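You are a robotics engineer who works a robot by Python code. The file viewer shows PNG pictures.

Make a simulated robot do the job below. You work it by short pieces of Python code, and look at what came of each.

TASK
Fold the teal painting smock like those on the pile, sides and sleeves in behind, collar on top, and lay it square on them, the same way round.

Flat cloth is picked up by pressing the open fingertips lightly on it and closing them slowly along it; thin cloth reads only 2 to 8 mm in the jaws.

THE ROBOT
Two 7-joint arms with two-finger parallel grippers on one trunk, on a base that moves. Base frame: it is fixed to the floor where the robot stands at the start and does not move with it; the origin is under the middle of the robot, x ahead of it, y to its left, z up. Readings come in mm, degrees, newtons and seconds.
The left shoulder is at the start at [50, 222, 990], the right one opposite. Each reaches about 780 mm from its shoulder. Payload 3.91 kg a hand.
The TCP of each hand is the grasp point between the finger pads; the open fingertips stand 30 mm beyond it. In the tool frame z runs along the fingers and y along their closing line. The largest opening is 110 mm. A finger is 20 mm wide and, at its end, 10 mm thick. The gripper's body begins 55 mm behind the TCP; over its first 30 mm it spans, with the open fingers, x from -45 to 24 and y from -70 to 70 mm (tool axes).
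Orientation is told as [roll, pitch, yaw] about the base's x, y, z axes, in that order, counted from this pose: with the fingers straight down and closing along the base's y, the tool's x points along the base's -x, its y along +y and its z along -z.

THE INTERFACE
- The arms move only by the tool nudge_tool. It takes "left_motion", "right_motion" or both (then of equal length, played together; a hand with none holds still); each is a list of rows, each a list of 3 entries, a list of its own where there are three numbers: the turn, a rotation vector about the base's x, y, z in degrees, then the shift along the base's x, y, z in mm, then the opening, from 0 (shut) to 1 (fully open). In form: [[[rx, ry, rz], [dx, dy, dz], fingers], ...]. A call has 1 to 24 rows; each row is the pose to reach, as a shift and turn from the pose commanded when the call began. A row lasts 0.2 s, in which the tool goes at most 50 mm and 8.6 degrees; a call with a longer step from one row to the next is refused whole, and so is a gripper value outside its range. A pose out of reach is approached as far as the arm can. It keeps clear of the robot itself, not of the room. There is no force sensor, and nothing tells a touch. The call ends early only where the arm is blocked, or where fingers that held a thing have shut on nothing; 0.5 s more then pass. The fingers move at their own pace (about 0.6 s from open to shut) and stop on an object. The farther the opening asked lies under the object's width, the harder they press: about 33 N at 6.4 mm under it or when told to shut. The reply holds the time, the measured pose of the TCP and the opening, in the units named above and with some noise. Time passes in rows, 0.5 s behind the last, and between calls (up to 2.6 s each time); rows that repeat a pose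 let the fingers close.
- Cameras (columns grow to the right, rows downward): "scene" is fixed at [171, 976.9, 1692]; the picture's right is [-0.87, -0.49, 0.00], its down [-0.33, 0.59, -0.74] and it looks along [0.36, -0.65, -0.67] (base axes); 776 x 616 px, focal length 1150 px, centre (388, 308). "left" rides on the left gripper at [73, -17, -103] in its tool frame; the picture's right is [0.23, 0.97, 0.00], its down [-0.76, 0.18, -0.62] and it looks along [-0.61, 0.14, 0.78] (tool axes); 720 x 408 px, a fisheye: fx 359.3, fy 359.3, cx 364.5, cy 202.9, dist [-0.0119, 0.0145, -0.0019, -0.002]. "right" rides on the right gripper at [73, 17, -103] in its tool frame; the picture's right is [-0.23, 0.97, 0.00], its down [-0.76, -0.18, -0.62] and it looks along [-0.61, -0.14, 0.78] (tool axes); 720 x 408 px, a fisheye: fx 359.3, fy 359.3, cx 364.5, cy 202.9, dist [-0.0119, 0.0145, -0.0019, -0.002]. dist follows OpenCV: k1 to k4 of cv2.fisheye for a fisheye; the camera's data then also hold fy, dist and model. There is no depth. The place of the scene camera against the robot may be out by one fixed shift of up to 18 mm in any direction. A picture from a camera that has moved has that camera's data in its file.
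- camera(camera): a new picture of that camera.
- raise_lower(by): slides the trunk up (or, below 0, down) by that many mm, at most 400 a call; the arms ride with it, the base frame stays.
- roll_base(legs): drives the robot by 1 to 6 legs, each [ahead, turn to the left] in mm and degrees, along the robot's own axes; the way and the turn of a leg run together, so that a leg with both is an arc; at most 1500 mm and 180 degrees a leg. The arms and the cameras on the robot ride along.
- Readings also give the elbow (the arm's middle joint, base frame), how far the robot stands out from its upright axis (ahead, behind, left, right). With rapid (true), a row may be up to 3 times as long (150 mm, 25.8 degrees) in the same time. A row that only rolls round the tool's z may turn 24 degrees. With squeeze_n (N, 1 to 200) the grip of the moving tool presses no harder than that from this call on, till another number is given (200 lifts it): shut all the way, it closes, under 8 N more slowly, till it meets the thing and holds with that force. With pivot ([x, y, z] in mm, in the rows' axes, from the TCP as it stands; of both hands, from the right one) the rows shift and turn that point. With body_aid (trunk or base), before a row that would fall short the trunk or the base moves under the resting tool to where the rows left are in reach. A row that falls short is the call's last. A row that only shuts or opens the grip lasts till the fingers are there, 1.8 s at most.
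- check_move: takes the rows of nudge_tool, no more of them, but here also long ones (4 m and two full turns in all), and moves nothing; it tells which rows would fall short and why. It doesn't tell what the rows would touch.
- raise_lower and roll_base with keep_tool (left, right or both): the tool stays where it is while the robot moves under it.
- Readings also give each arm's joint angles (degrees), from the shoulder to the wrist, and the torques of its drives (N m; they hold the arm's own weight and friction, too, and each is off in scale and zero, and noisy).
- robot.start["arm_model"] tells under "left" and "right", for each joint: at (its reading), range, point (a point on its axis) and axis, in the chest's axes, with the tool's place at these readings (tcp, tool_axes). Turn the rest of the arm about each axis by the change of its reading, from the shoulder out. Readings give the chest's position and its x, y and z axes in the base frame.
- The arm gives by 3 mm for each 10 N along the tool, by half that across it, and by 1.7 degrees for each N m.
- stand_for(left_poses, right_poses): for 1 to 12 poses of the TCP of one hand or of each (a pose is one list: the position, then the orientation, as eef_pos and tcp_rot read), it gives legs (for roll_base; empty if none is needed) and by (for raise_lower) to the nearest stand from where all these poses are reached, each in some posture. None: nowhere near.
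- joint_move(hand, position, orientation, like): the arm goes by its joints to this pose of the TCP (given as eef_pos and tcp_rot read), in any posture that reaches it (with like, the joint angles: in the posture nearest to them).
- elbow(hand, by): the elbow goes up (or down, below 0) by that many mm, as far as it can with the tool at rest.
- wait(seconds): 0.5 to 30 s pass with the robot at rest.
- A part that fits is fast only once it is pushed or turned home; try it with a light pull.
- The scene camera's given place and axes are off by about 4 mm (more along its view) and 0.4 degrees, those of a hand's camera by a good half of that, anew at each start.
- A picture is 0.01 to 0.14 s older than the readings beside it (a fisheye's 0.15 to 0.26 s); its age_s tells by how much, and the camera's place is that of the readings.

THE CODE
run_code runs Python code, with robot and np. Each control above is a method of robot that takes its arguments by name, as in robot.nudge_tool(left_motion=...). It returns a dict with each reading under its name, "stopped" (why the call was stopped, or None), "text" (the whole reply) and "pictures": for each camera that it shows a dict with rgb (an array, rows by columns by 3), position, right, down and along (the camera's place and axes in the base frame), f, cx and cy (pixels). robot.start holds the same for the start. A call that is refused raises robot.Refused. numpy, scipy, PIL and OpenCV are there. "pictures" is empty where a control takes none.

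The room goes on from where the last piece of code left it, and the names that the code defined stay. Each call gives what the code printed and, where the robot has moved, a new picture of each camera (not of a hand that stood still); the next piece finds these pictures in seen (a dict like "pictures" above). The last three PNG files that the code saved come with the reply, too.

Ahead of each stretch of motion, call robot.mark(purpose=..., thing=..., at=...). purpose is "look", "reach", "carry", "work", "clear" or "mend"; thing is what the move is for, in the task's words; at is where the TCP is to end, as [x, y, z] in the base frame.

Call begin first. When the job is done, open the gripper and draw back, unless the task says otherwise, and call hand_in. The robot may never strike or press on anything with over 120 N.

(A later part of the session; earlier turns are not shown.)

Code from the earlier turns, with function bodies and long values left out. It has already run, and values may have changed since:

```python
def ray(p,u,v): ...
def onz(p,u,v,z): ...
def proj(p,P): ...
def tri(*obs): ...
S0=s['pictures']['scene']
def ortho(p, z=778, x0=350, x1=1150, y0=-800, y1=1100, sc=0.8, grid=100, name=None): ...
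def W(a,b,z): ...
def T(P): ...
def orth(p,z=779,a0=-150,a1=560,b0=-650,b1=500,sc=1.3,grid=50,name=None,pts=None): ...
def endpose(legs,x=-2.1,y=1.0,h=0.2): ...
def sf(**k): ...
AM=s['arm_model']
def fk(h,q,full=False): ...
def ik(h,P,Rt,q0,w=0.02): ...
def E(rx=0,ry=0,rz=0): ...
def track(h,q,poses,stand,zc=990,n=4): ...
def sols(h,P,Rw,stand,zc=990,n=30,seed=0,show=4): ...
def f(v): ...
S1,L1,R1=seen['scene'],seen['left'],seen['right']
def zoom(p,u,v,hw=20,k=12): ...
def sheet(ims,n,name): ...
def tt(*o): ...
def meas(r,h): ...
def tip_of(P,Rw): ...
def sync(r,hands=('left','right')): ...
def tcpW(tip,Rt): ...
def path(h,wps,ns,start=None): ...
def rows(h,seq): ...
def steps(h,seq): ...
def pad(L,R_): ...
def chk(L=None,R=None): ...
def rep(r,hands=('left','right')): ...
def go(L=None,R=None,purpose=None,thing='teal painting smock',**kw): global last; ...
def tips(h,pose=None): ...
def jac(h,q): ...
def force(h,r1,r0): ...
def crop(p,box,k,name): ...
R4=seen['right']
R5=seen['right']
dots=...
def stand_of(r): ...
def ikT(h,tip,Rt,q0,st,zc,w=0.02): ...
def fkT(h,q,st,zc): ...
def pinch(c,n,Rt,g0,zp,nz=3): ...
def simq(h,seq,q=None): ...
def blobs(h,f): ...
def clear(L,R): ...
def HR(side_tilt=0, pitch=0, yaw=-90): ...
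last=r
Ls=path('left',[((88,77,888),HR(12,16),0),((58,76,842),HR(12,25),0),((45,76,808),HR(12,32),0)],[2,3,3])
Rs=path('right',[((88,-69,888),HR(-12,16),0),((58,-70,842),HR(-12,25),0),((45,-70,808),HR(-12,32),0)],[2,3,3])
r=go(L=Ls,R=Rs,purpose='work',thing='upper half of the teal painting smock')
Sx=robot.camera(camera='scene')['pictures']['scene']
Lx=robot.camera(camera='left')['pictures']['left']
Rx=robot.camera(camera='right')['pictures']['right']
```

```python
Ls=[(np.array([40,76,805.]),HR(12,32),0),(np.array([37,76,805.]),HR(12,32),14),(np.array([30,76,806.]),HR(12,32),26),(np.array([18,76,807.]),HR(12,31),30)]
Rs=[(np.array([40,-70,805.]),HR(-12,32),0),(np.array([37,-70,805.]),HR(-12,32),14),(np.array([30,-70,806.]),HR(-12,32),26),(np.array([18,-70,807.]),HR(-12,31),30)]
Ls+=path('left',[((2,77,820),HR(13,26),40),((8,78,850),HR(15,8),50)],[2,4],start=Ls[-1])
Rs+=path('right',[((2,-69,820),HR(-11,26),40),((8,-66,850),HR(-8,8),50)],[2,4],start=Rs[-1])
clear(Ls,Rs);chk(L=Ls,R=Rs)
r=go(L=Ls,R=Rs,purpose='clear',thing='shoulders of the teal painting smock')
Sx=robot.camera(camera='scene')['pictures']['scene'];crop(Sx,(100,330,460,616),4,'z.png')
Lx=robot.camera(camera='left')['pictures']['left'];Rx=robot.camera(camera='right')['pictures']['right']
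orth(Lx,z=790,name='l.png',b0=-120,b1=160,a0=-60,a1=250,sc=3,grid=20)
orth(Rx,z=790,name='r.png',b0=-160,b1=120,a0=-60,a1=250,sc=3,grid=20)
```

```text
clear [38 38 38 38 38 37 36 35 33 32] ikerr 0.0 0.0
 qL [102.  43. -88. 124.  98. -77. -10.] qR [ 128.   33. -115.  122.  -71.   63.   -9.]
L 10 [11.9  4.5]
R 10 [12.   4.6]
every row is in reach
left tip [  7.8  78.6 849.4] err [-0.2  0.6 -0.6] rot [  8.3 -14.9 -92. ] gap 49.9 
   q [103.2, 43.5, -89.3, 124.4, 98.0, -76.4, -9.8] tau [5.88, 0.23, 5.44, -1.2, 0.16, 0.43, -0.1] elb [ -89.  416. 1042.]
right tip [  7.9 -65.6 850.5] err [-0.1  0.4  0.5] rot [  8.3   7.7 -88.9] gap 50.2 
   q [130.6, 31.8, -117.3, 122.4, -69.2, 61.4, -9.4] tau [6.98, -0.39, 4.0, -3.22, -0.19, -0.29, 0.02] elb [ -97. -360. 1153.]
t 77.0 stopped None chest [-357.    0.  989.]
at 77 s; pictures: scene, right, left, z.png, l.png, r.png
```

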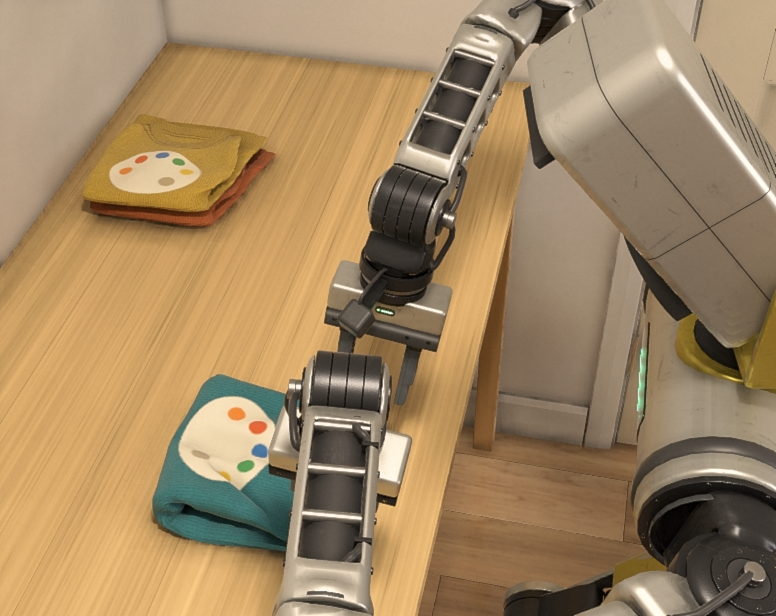

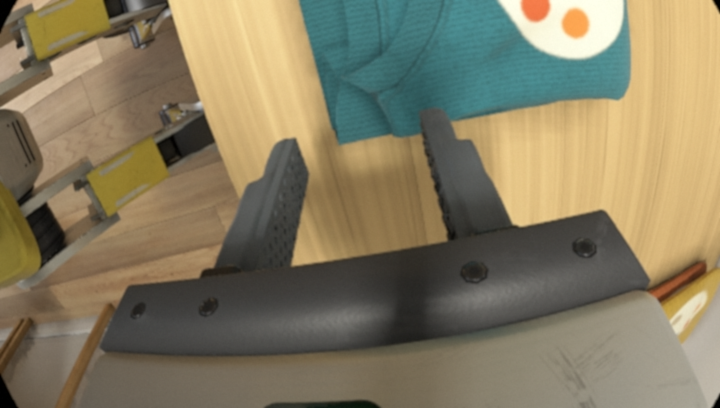

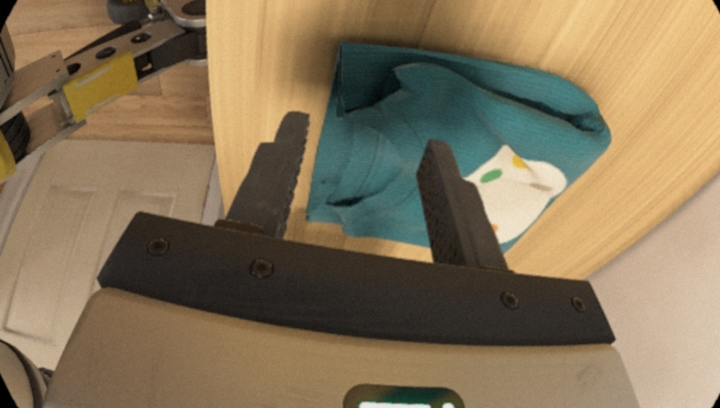

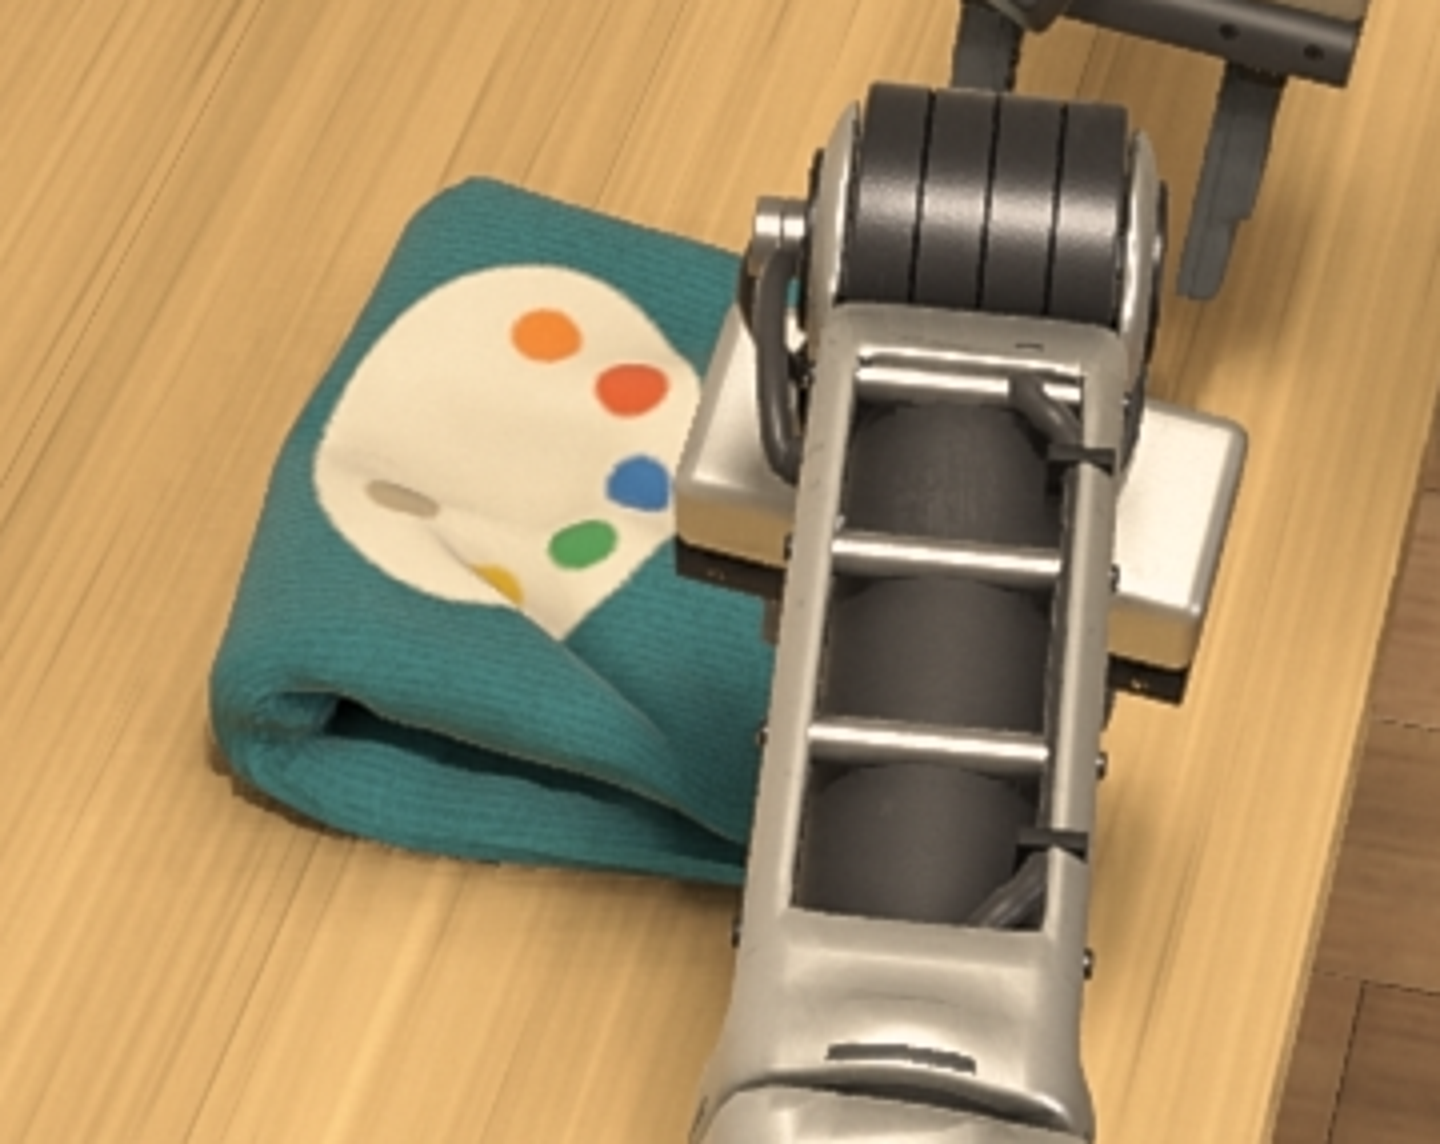

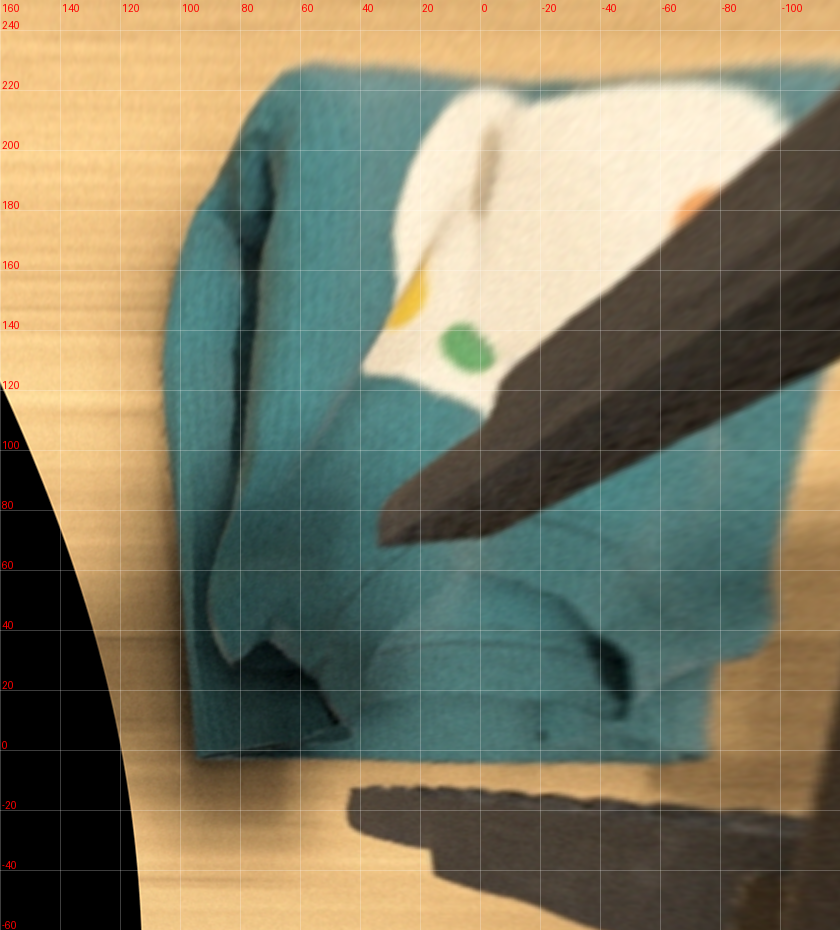

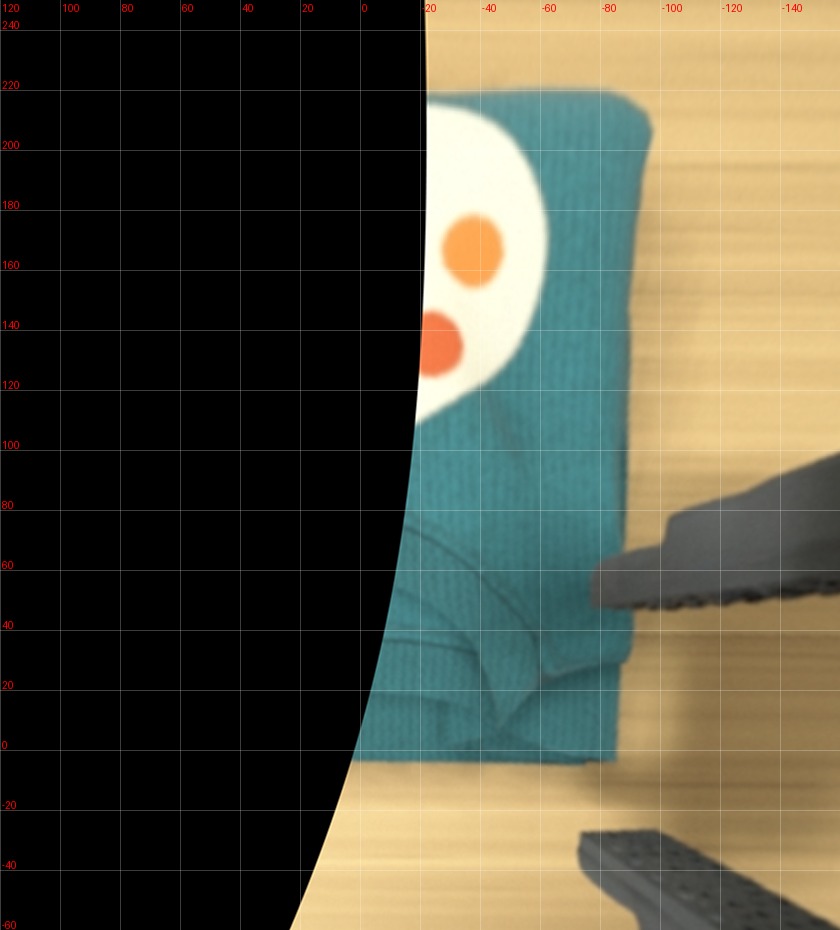

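```python
S6,L6,R6=Sx,Lx,Rx
sheet([zoom(S0,262,146,hw=25,k=9),zoom(R4,140,252,hw=25,k=9),zoom(R1,50,206,hw=25,k=9),zoom(S0,205,212,hw=25,k=9),zoom(R5,76,90,hw=25,k=9),zoom(R1,108,205,hw=25,k=9),zoom(S0,90,200,hw=25,k=9),zoom(R5,175,228,hw=25,k=9),zoom(R5,70,243,hw=25,k=9)],3,'z.png')
for n,p in dict(R1=R1,R4=R4,R5=R5,S=S0,L6=L6,R6=R6).items(): print(n,T(p['position']).round())
print('orange',tt((S6,236.5,414),(R6,575,23)),'red',tt((S6,258,427.5),(R6,535,8)),'green',tt((S6,245.5,466),(L6,491,176)))
```

```text
R1 [ 107.   47. 1136.]
R4 [  69. -230. 1033.]
R5 [ 256. -144. 1012.]
S [-177.  716. 1692.]
L6 [-24. 185. 956.]
R6 [  6. -13. 993.]
orange (array([145.1, -34.7, 817.6]), [0.9, 0.9]) red (array([119.3, -24.3, 814.9]), [0.5, 0.5]) green (array([120.6,  18.7, 804.2]), [0.4, 0.4])
at 77 s; pictures: z.png
```

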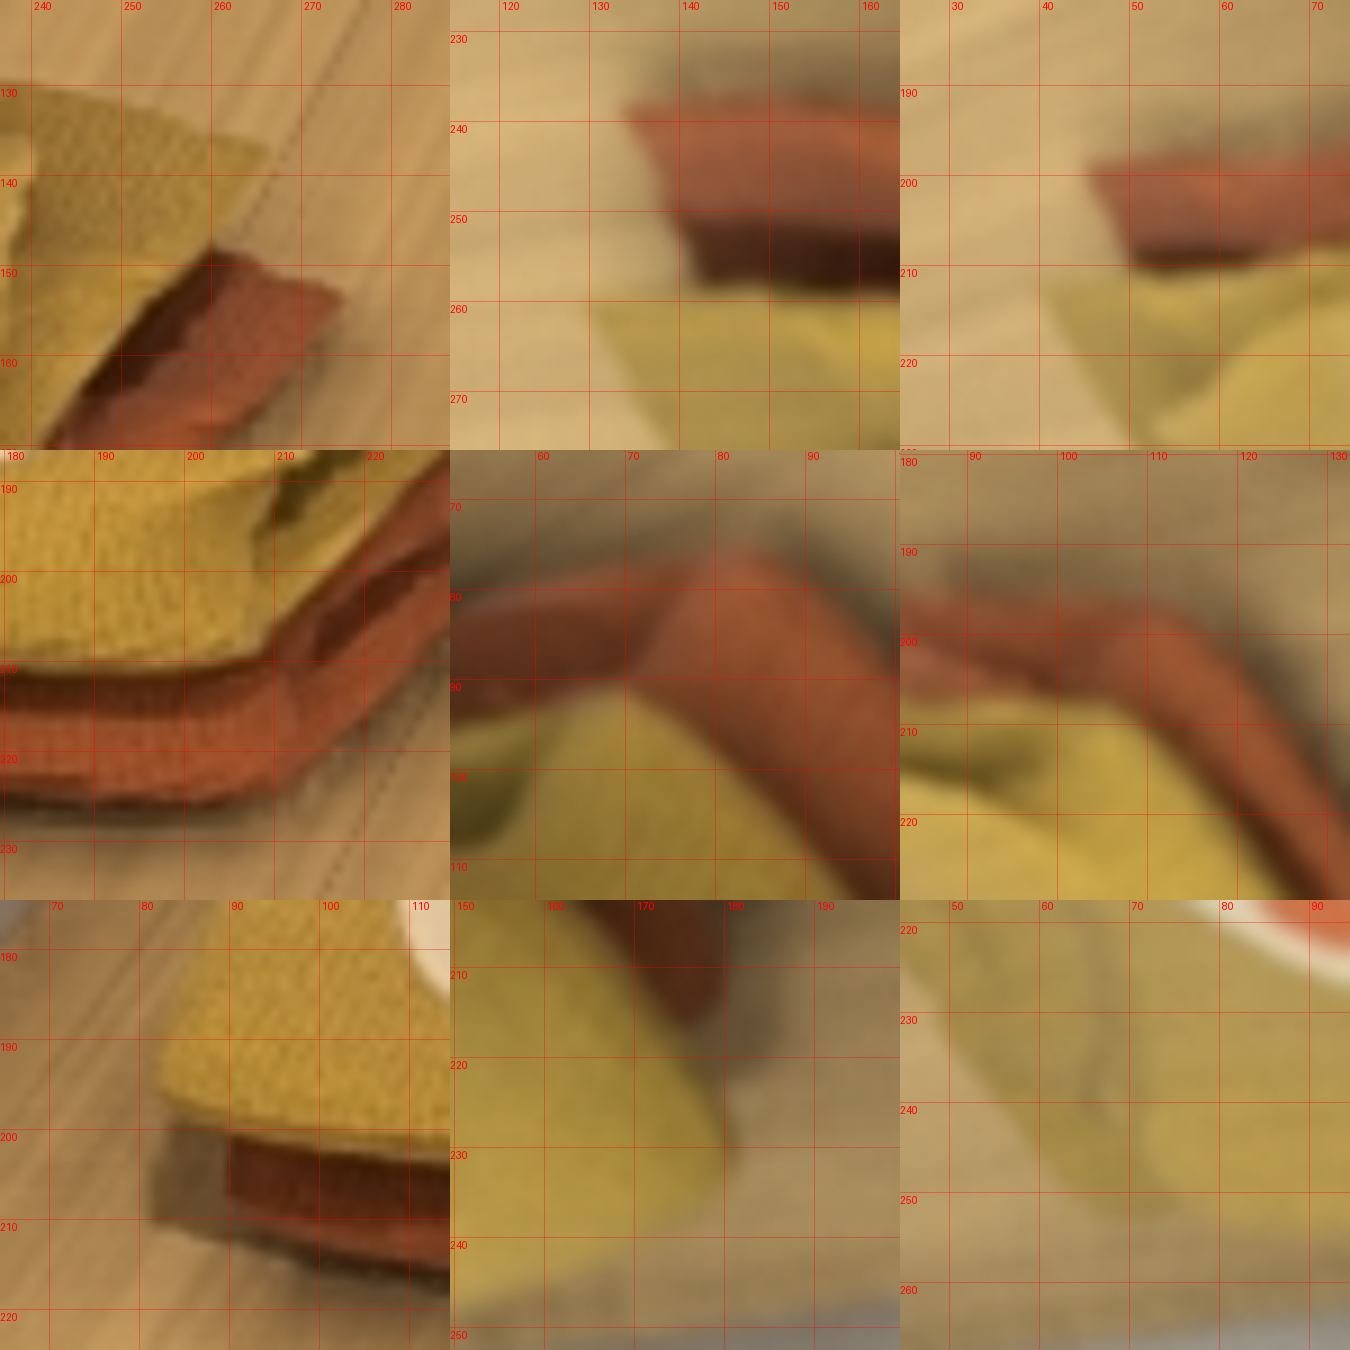

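```python
def sc_(u,v): return (S0,u+2.5,v+1.5)
print('yellow hem near',tt(sc_(266.5,137),(R4,130,259.5)),tt((R1,40,212),(R4,130,259.5)),tt(sc_(266.5,137),(R1,40,212),(R4,130,259.5)))
print('red hem near',tt(sc_(275,154),(R4,133.5,238)),tt((R1,44.5,198.5),(R4,133.5,238)))
print('yellow fold near',tt(sc_(209,209),(R5,70,90.5)),tt((R1,107,208),(R5,70,90.5)))
print('yellow fold far',tt(sc_(82,194),(R5,181.5,231)))
print('yellow hem far',tt(sc_(140,114.5),(R5,66,252.5)))
for z in (810,820,830):
    print(z,[T(onz(*sc_(*uv),z)).round()[:2] for uv in [(266.5,137),(140,114.5),(82,194),(209,209)]])
print('red',[T(onz(*sc_(*uv),786)).round()[:2] for uv in [(275,154),(211,224),(90,208)]])
d1={'orange':(128.5,274.5),'red':(115.5,272),'blue':(102.3,263.3),'green':(96.5,251.3),'yellow':(97.5,242),'grey':(113.3,249)}
for k,(a,b) in dots.items(): print(k,tt(sc_(*a),(R5,*b),(R1,*d1[k])),tt((R5,*b),(R1,*d1[k])))
print('bundle fold',[T(onz(S6,u+2.5,v+1.5,803)).round()[:2] for u,v in [(153,505),(172,440),(204,385)]])
```

```text
yellow hem near (array([ 265.1, -546.7,  804.6]), [1.0, 1.0]) (array([ 258.5, -536.2,  814.8]), [1.2, 1.2]) (array([ 259.2, -535.3,  814.1]), [2.6, 2.2, 1.3])
red hem near (array([ 256.1, -549.7,  776.9]), [1.9, 1.9]) (array([ 248.8, -537.1,  790.4]), [1.1, 1.1])
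yellow fold near (array([ 289.9, -376.3,  803.8]), [1.1, 1.1]) (array([ 288.1, -367.4,  813.7]), [0.4, 0.4])
yellow fold far (array([ 456.8, -364.5,  808.9]), [0.5, 0.5])
yellow hem far (array([ 430.8, -516.1,  836.2]), [1.8, 1.8])
810 [array([ 262., -537.]), array([ 451., -554.]), array([ 456., -362.]), array([ 286., -367.])]
820 [array([ 257., -523.]), array([ 444., -539.]), array([ 448., -350.]), array([ 281., -355.])]
830 [array([ 252., -509.]), array([ 437., -525.]), array([ 441., -338.]), array([ 276., -342.])]
red [array([ 251., -534.]), array([ 286., -367.]), array([ 450., -366.])]
orange (array([ 406.9, -402.1,  831.1]), [4.1, 1.4, 4.5]) (array([ 431.9, -444.7,  804.1]), [2.2, 2.2])
red (array([ 390. , -416.4,  840. ]), [3.0, 0.7, 3.1]) (array([ 405.2, -446.6,  822.3]), [0.9, 0.9])
blue (array([ 365.3, -426.1,  843. ]), [2.3, 1.0, 2.7]) (array([ 375.5, -449.7,  829.9]), [0.7, 0.7])
green (array([ 344.1, -425.2,  837.1]), [2.3, 1.2, 2.7]) (array([ 350.8, -442.9,  827.3]), [0.9, 0.9])
yellow (array([ 326.2, -404.6,  838.3]), [2.4, 1.2, 2.1]) (array([ 330. , -416.1,  832. ]), [0.5, 0.5])
grey (array([ 343.2, -379.2,  839. ]), [2.8, 0.8, 2.9]) (array([ 347.2, -389.5,  833.3]), [1.3, 1.3])
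bundle fold [array([191.,  84.]), array([201.,   2.]), array([195., -79.])]
at 77 s; pictures: none, as the robot has not moved
```

```python
def bigpinch(b,side,a_in,zp,g0=64):
    seq=[(np.array([a_in-g0/2,b,z]),HR(side,p),g0) for z,p in ((830,6),(808,5),(792,4.5),(zp+2,4.5),(zp,4.5))]
    for g in (57,50,43,36,29,22,15):
        seq.append((np.array([a_in-(g-2)/2,b,zp]),HR(side,4.5+(64-g)*0.11),g))
    seq+=[(np.array([a_in-3.5,b,zp]),HR(side,10),0)]*4
    return seq
Lp=bigpinch(74,13,54,781);Rp=bigpinch(-66,-7,53,780.3)
clear(Lp,Rp);chk(L=Lp,R=Rp)
# later poses at the pile
def form(c,yaw,z,pitch,tl,tr,half=70):
    Rz=E(rz=yaw)
    return ((np.array([c[0],c[1],z])+Rz@[0,half,0],Rz@HR(tl,pitch),0),(np.array([c[0],c[1],z])+Rz@[0,-half,0],Rz@HR(tr,pitch),0))
def testplan(P,st,zc,ql,qr):
    for l,r_ in P:
        ql,el=ikT('left',l[0],l[1],ql,st,zc);qr,er=ikT('right',r_[0],r_[1],qr,st,zc)
        fl=fkT('left',ql,st,zc);fr=fkT('right',qr,st,zc)
        c=min(np.linalg.norm(p-q)-r1-r2 for p,r1 in blobs('left',fl) for q,r2 in blobs('right',fr))
        print(ql.round().astype(int),round(el),qr.round().astype(int),round(er),'clear',round(c),'Relb',fr[2][3].round())
st2=(-195,-385,8)
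c0=np.array([-195,-385])+E(rz=8)[:2,:2]@[420,4]
P=[form(c0,8,1030,8,13,-7),form((260,-335),30,1030,8,16,-3),form((310,-345),58,1025,10,22,4),form((368,-360),86,1015,12,28,10),form((365,-420),86,960,18,28,10),form((360,-500),86,842,25,28,10),form((357,-545),86,855,22,28,10)]
testplan(P,st2,1100,np.array(last['left_joint angles']),np.array(last['right_joint angles']))
print('stool',T(onz(R6,110,305,0)),T(onz(R6,30,320,0)))
```

```text
clear [20 20 20 20 20 20 20 20 20 20 20 20 20 20 20 20] ikerr 0.0 0.0
 qL [ 96.  39. -96. 118.  86. -71. -13.] qR [ 122.   27. -124.  117.  -81.   54.   -8.]
L 16 [25.2  2.8]
R 16 [24.3  2.2]
every row is in reach
[109  37 -85 107 106 -86 -19] 0 [ 131   29 -112  104  -60   73  -23] 0 clear 20 Relb [ 109. -694. 1272.]
[111  33 -88 107 101 -83   7] 0 [ 124   25 -110   87  -62   79  -56] 0 clear 16 Relb [ 133. -673. 1249.]
[113  24 -92 106  90 -82  41] 0 [ 117   17 -109   67  -66   81  -93] 0 clear 11 Relb [ 154. -630. 1226.]
[114   4 -97  89  84 -87  69] 0 [ 109    8 -105   43  -67   80 -134] 0 clear 7 Relb [ 169. -581. 1191.]
[ 109  -11 -102   78   80  -88   72] 0 [ 105   25 -106   62  -69   69 -133] 0 clear 7 Relb [ 167. -670. 1167.]
[ 75 -20 -90  68  41 -96  66] 34 [  92   41 -106   70  -68   53 -144] 0 clear 20 Relb [ 146. -743. 1102.]
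[ 78 -20 -90  71  44 -90  69] 56 [  94   45 -107   71  -69   58 -147] 0 clear 28 Relb [ 134. -763. 1112.]
stool [-1.20527344e+03 -7.52744287e+02 -1.13686838e-13] [-1.92553443e+03 -7.58219675e+02  1.13686838e-13]
at 77 s; pictures: scene
```

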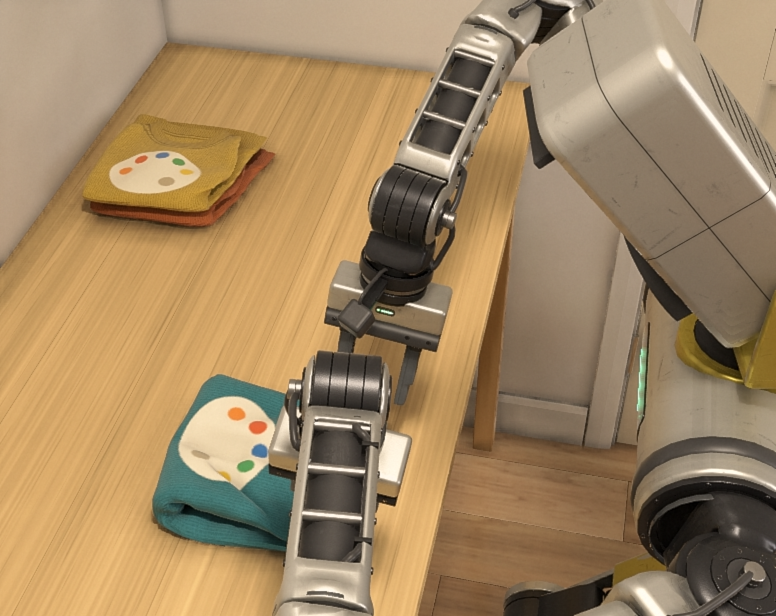

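```python
def evalplan(P,st,zc,ql,qr):
    lo,hi=np.array(AM['left']['range']).T;m=99;e=0;eb=0;cl=99;j4=999
    for l,r_ in P:
        ql,el=ikT('left',l[0],l[1],ql,st,zc);qr,er=ikT('right',r_[0],r_[1],qr,st,zc)
        fl=fkT('left',ql,st,zc);fr=fkT('right',qr,st,zc)
        cl=min(cl,min(np.linalg.norm(p-q)-r1-r2 for p,r1 in blobs('left',fl) for q,r2 in blobs('right',fr)))
        m=min(m,(ql-lo).min(),(hi-ql).min(),(qr-lo).min(),(hi-qr).min());e=max(e,el,er);eb=min(eb,fr[2][3][1]);j4=min(j4,ql[3],qr[3])
    return round(m),round(e),round(eb),round(cl),round(j4)
ql0=np.array([109,37,-85,107,106,-86,-19.]);qr0=np.array([131,29,-112,104,-60,73,-23.])
for tl,tr,pit in [(22,2,15),(28,7,15)]:
  for b,hd in [(-385,-10),(-385,0),(-340,-15),(-340,-8),(-300,-20),(-420,-5)]:
    st2=(-195,b,hd)
    P=[form((290,-345),45,1025,8,18,-3),form((368,-360),86,1010,10,tl+4,tr+4),form((365,-420),86,960,12,tl+2,tr+2),form((360,-500),86,842,pit,tl,tr),form((357,-535),86,855,pit-5,tl,tr)]
    print(tl,tr,pit,st2,evalplan(P,st2,1080,ql0,qr0))
```

```text
22 2 15 (-195, -385, -10) (3, 43, -595, -68, 8)
22 2 15 (-195, -385, 0) (3, 17, -672, -21, 8)
22 2 15 (-195, -340, -15) (3, 47, -586, -74, 8)
22 2 15 (-195, -340, -8) (3, 28, -592, -69, 8)
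22 2 15 (-195, -300, -20) (3, 54, -570, -83, 10)
22 2 15 (-195, -420, -5) (3, 38, -634, -47, 8)
28 7 15 (-195, -385, -10) (3, 32, -628, -42, 8)
28 7 15 (-195, -385, 0) (4, 5, -695, -10, 8)
28 7 15 (-195, -340, -15) (3, 36, -587, -67, 8)
28 7 15 (-195, -340, -8) (3, 16, -630, -45, 8)
28 7 15 (-195, -300, -20) (3, 43, -573, -73, 10)
28 7 15 (-195, -420, -5) (3, 27, -607, -54, 5)
at 77 s; pictures: none, as the robot has not moved
```

```python
for tl,tr in [(30,8),(34,12)]:
 for zc_ in (1100,1150):
  for a_,b,hd in [(-185,-385,0),(-185,-410,0),(-185,-410,4),(-185,-360,0)]:
    st2=(a_,b,hd)
    P=[form((290,-345),45,1025,12,22,0),form((368,-365),86,1010,20,tl+3,tr+4),form((365,-420),86,960,16,tl+2,tr+2),form((360,-500),86,842,10,tl,tr),form((357,-525),86,865,5,tl,tr)]
    print(tl,tr,zc_,st2,evalplan(P,st2,zc_,ql0,qr0))
```

```text
30 8 1100 (-185, -385, 0) (10, 0, -690, 10, 43)
30 8 1100 (-185, -410, 0) (16, 0, -697, 10, 37)
30 8 1100 (-185, -410, 4) (11, 0, -711, 10, 48)
30 8 1100 (-185, -360, 0) (5, 0, -681, 10, 47)
30 8 1150 (-185, -385, 0) (10, 0, -685, 10, 48)
30 8 1150 (-185, -410, 0) (15, 0, -692, 10, 43)
30 8 1150 (-185, -410, 4) (10, 0, -705, 10, 52)
30 8 1150 (-185, -360, 0) (5, 0, -676, 10, 52)
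34 12 1100 (-185, -385, 0) (11, 0, -702, 8, 51)
34 12 1100 (-185, -410, 0) (16, 0, -709, 8, 46)
34 12 1100 (-185, -410, 4) (11, 0, -721, 8, 55)
34 12 1100 (-185, -360, 0) (5, 0, -693, 8, 55)
34 12 1150 (-185, -385, 0) (11, 0, -696, 8, 55)
34 12 1150 (-185, -410, 0) (16, 0, -704, 8, 51)
34 12 1150 (-185, -410, 4) (11, 0, -714, 8, 58)
34 12 1150 (-185, -360, 0) (5, 0, -688, 8, 58)
at 77 s; pictures: none, as the robot has not moved
```

```python
r0=last
r=go(L=Lp[:5],R=Rp[:5],purpose='reach',thing='folded teal painting smock',squeeze_n=22)
print(force('left',r,r0),force('right',r,r0))
Lx=robot.camera(camera='left')['pictures']['left'];Rx=robot.camera(camera='right')['pictures']['right']
crop(Lx,(180,0,560,260),4,'l.png');crop(Rx,(180,0,560,260),4,'r.png')
```

```text
left tip [ 23.2  73.9 785.7] err [ 1.2 -0.1  4.7] rot [  5.4 -13.  -91.1] gap 64.0 
   q [96.8, 39.9, -95.8, 119.5, 91.3, -72.4, -11.5] tau [3.76, -1.59, 3.32, 0.09, 0.7, 0.01, 0.03] elb [ -72.  401. 1016.]
right tip [ 21.8 -65.5 785. ] err [0.8 0.5 4.7] rot [  5.3   7.1 -89.4] gap 64.5 
   q [122.3, 28.1, -123.2, 118.7, -75.3, 55.4, -9.7] tau [5.07, -0.88, 1.88, -2.33, -0.14, 0.08, -0.1] elb [ -68. -344. 1125.]
t 78.3 stopped None chest [-358.    0.  990.]
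[2.9 2.3 5.8] [0.4 1.2 6. ]
at 78 s; pictures: scene, right, left, l.png, r.png
```

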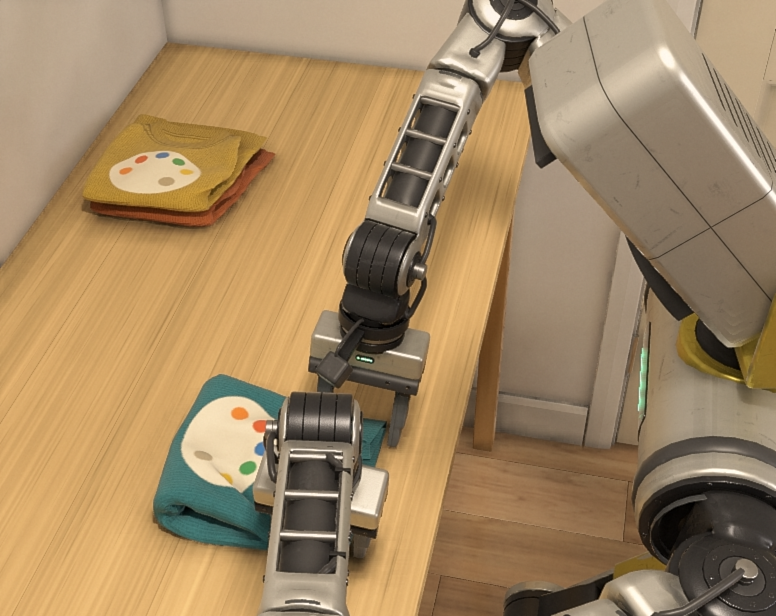

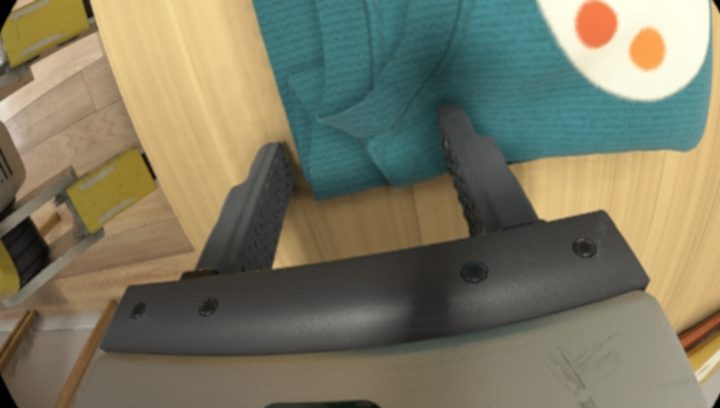

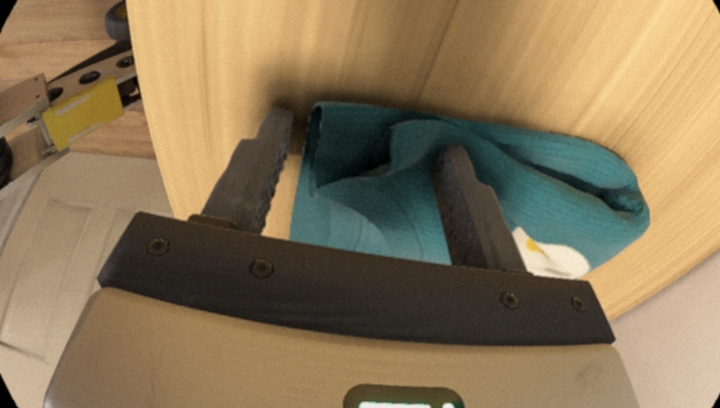

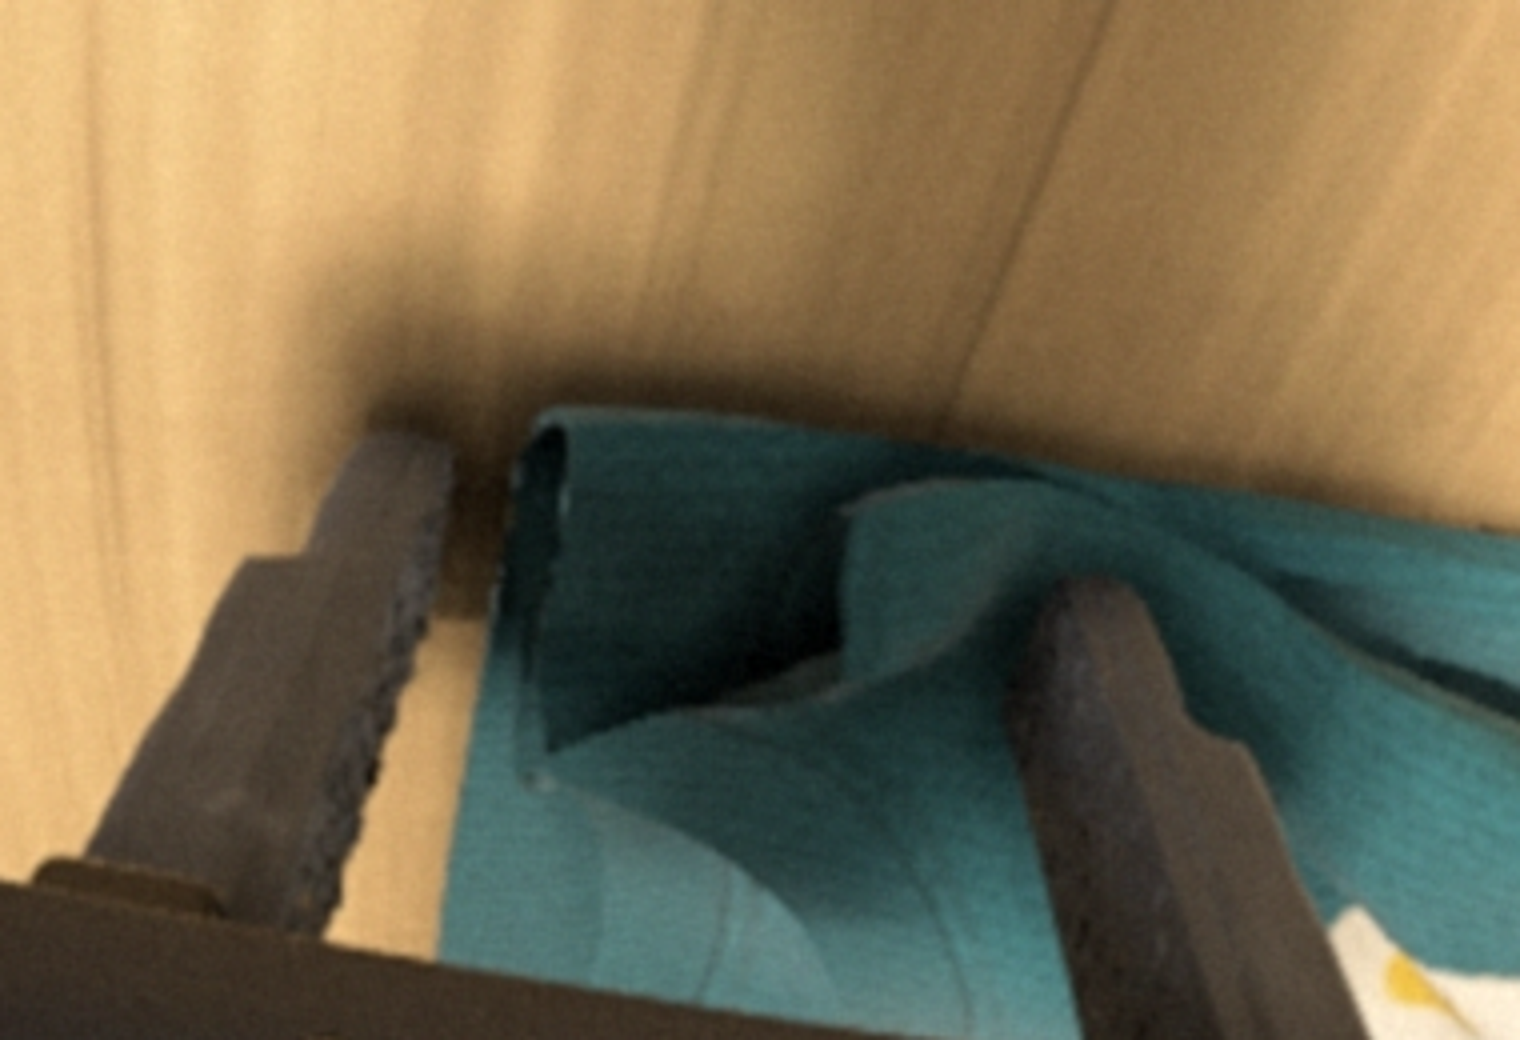

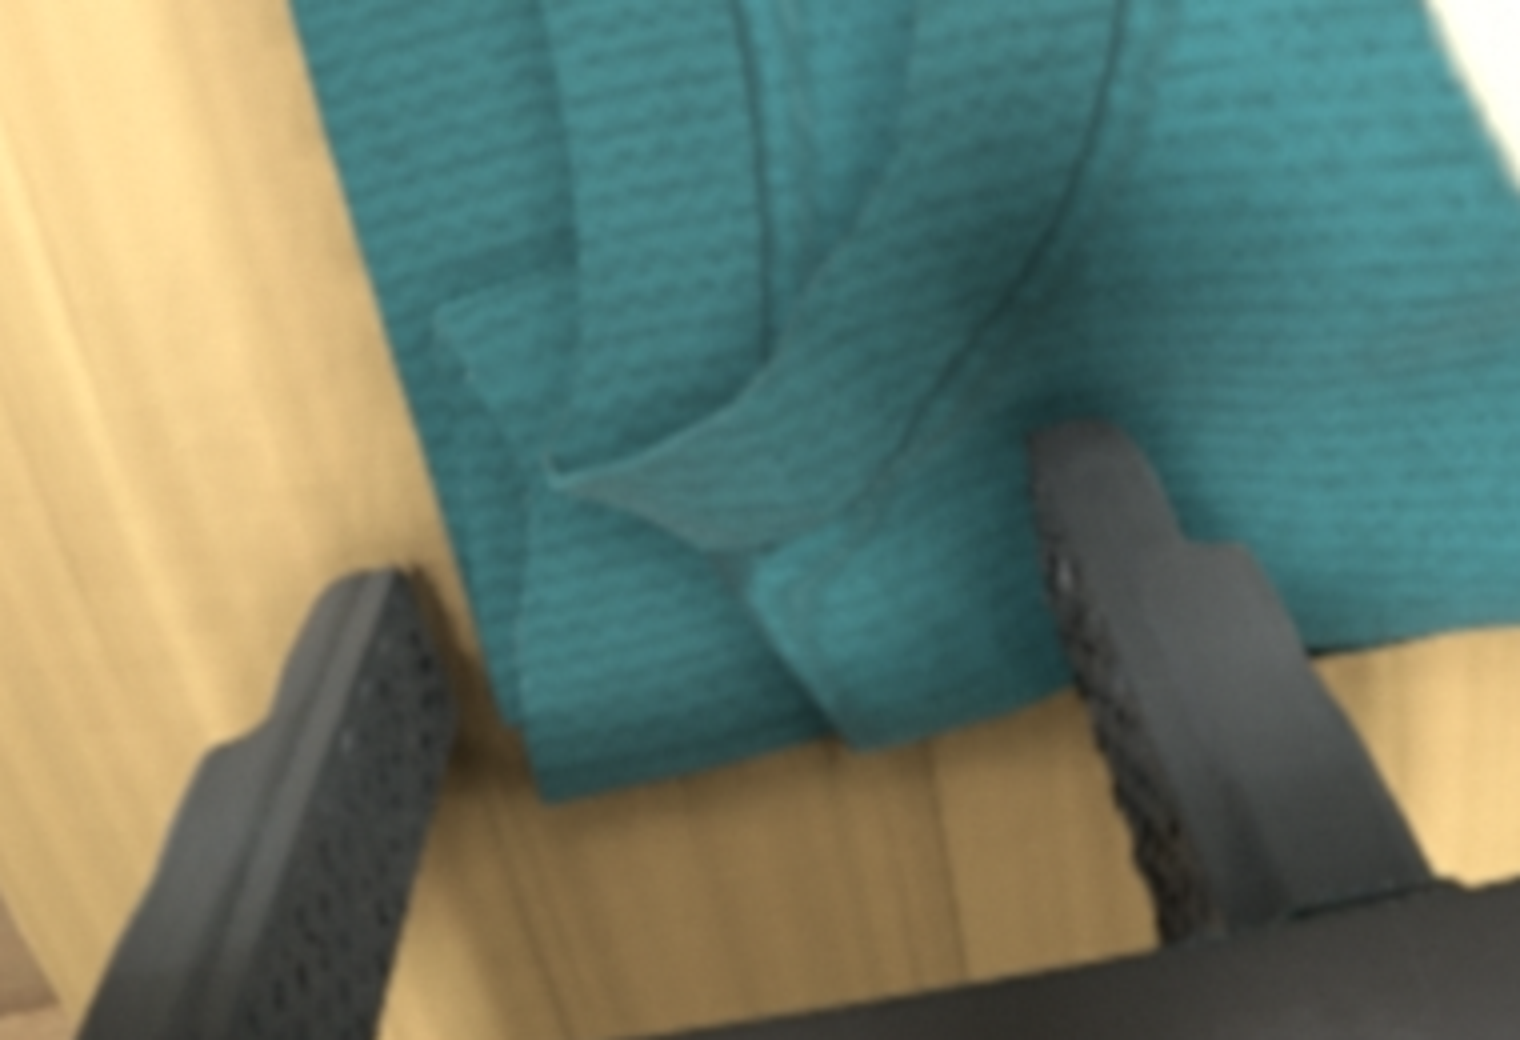

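```python
r=go(L=Lp[5:],R=Rp[5:],squeeze_n=22)
Lx=robot.camera(camera='left')['pictures']['left'];Rx=robot.camera(camera='right')['pictures']['right']
crop(Lx,(180,0,560,260),4,'l.png');crop(Rx,(180,0,560,260),4,'r.png')
Sx=robot.camera(camera='scene')['pictures']['scene'];crop(Sx,(100,330,460,616),4,'z.png')
```

```text
left tip [ 51.5  73.1 787. ] err [ 1.  -0.9  6. ] rot [ 11.1 -12.9 -92.6] gap 10.1 
   q [96.6, 39.3, -96.0, 117.6, 86.0, -71.0, -12.4] tau [3.4, -0.53, 2.56, -0.22, 0.62, -0.4, -0.05] elb [ -71.  399. 1015.]
right tip [ 50.7 -64.4 786.7] err [1.2 1.6 6.4] rot [ 10.7   7.2 -88.6] gap 10.7 
   q [122.3, 27.4, -124.0, 116.7, -80.6, 53.8, -8.7] tau [4.34, -1.36, 1.45, -0.91, 0.5, 0.44, -0.03] elb [ -67. -340. 1125.]
t 81.5 stopped None chest [-358.    0.  989.]
at 82 s; pictures: scene, right, left, l.png, r.png, z.png
```

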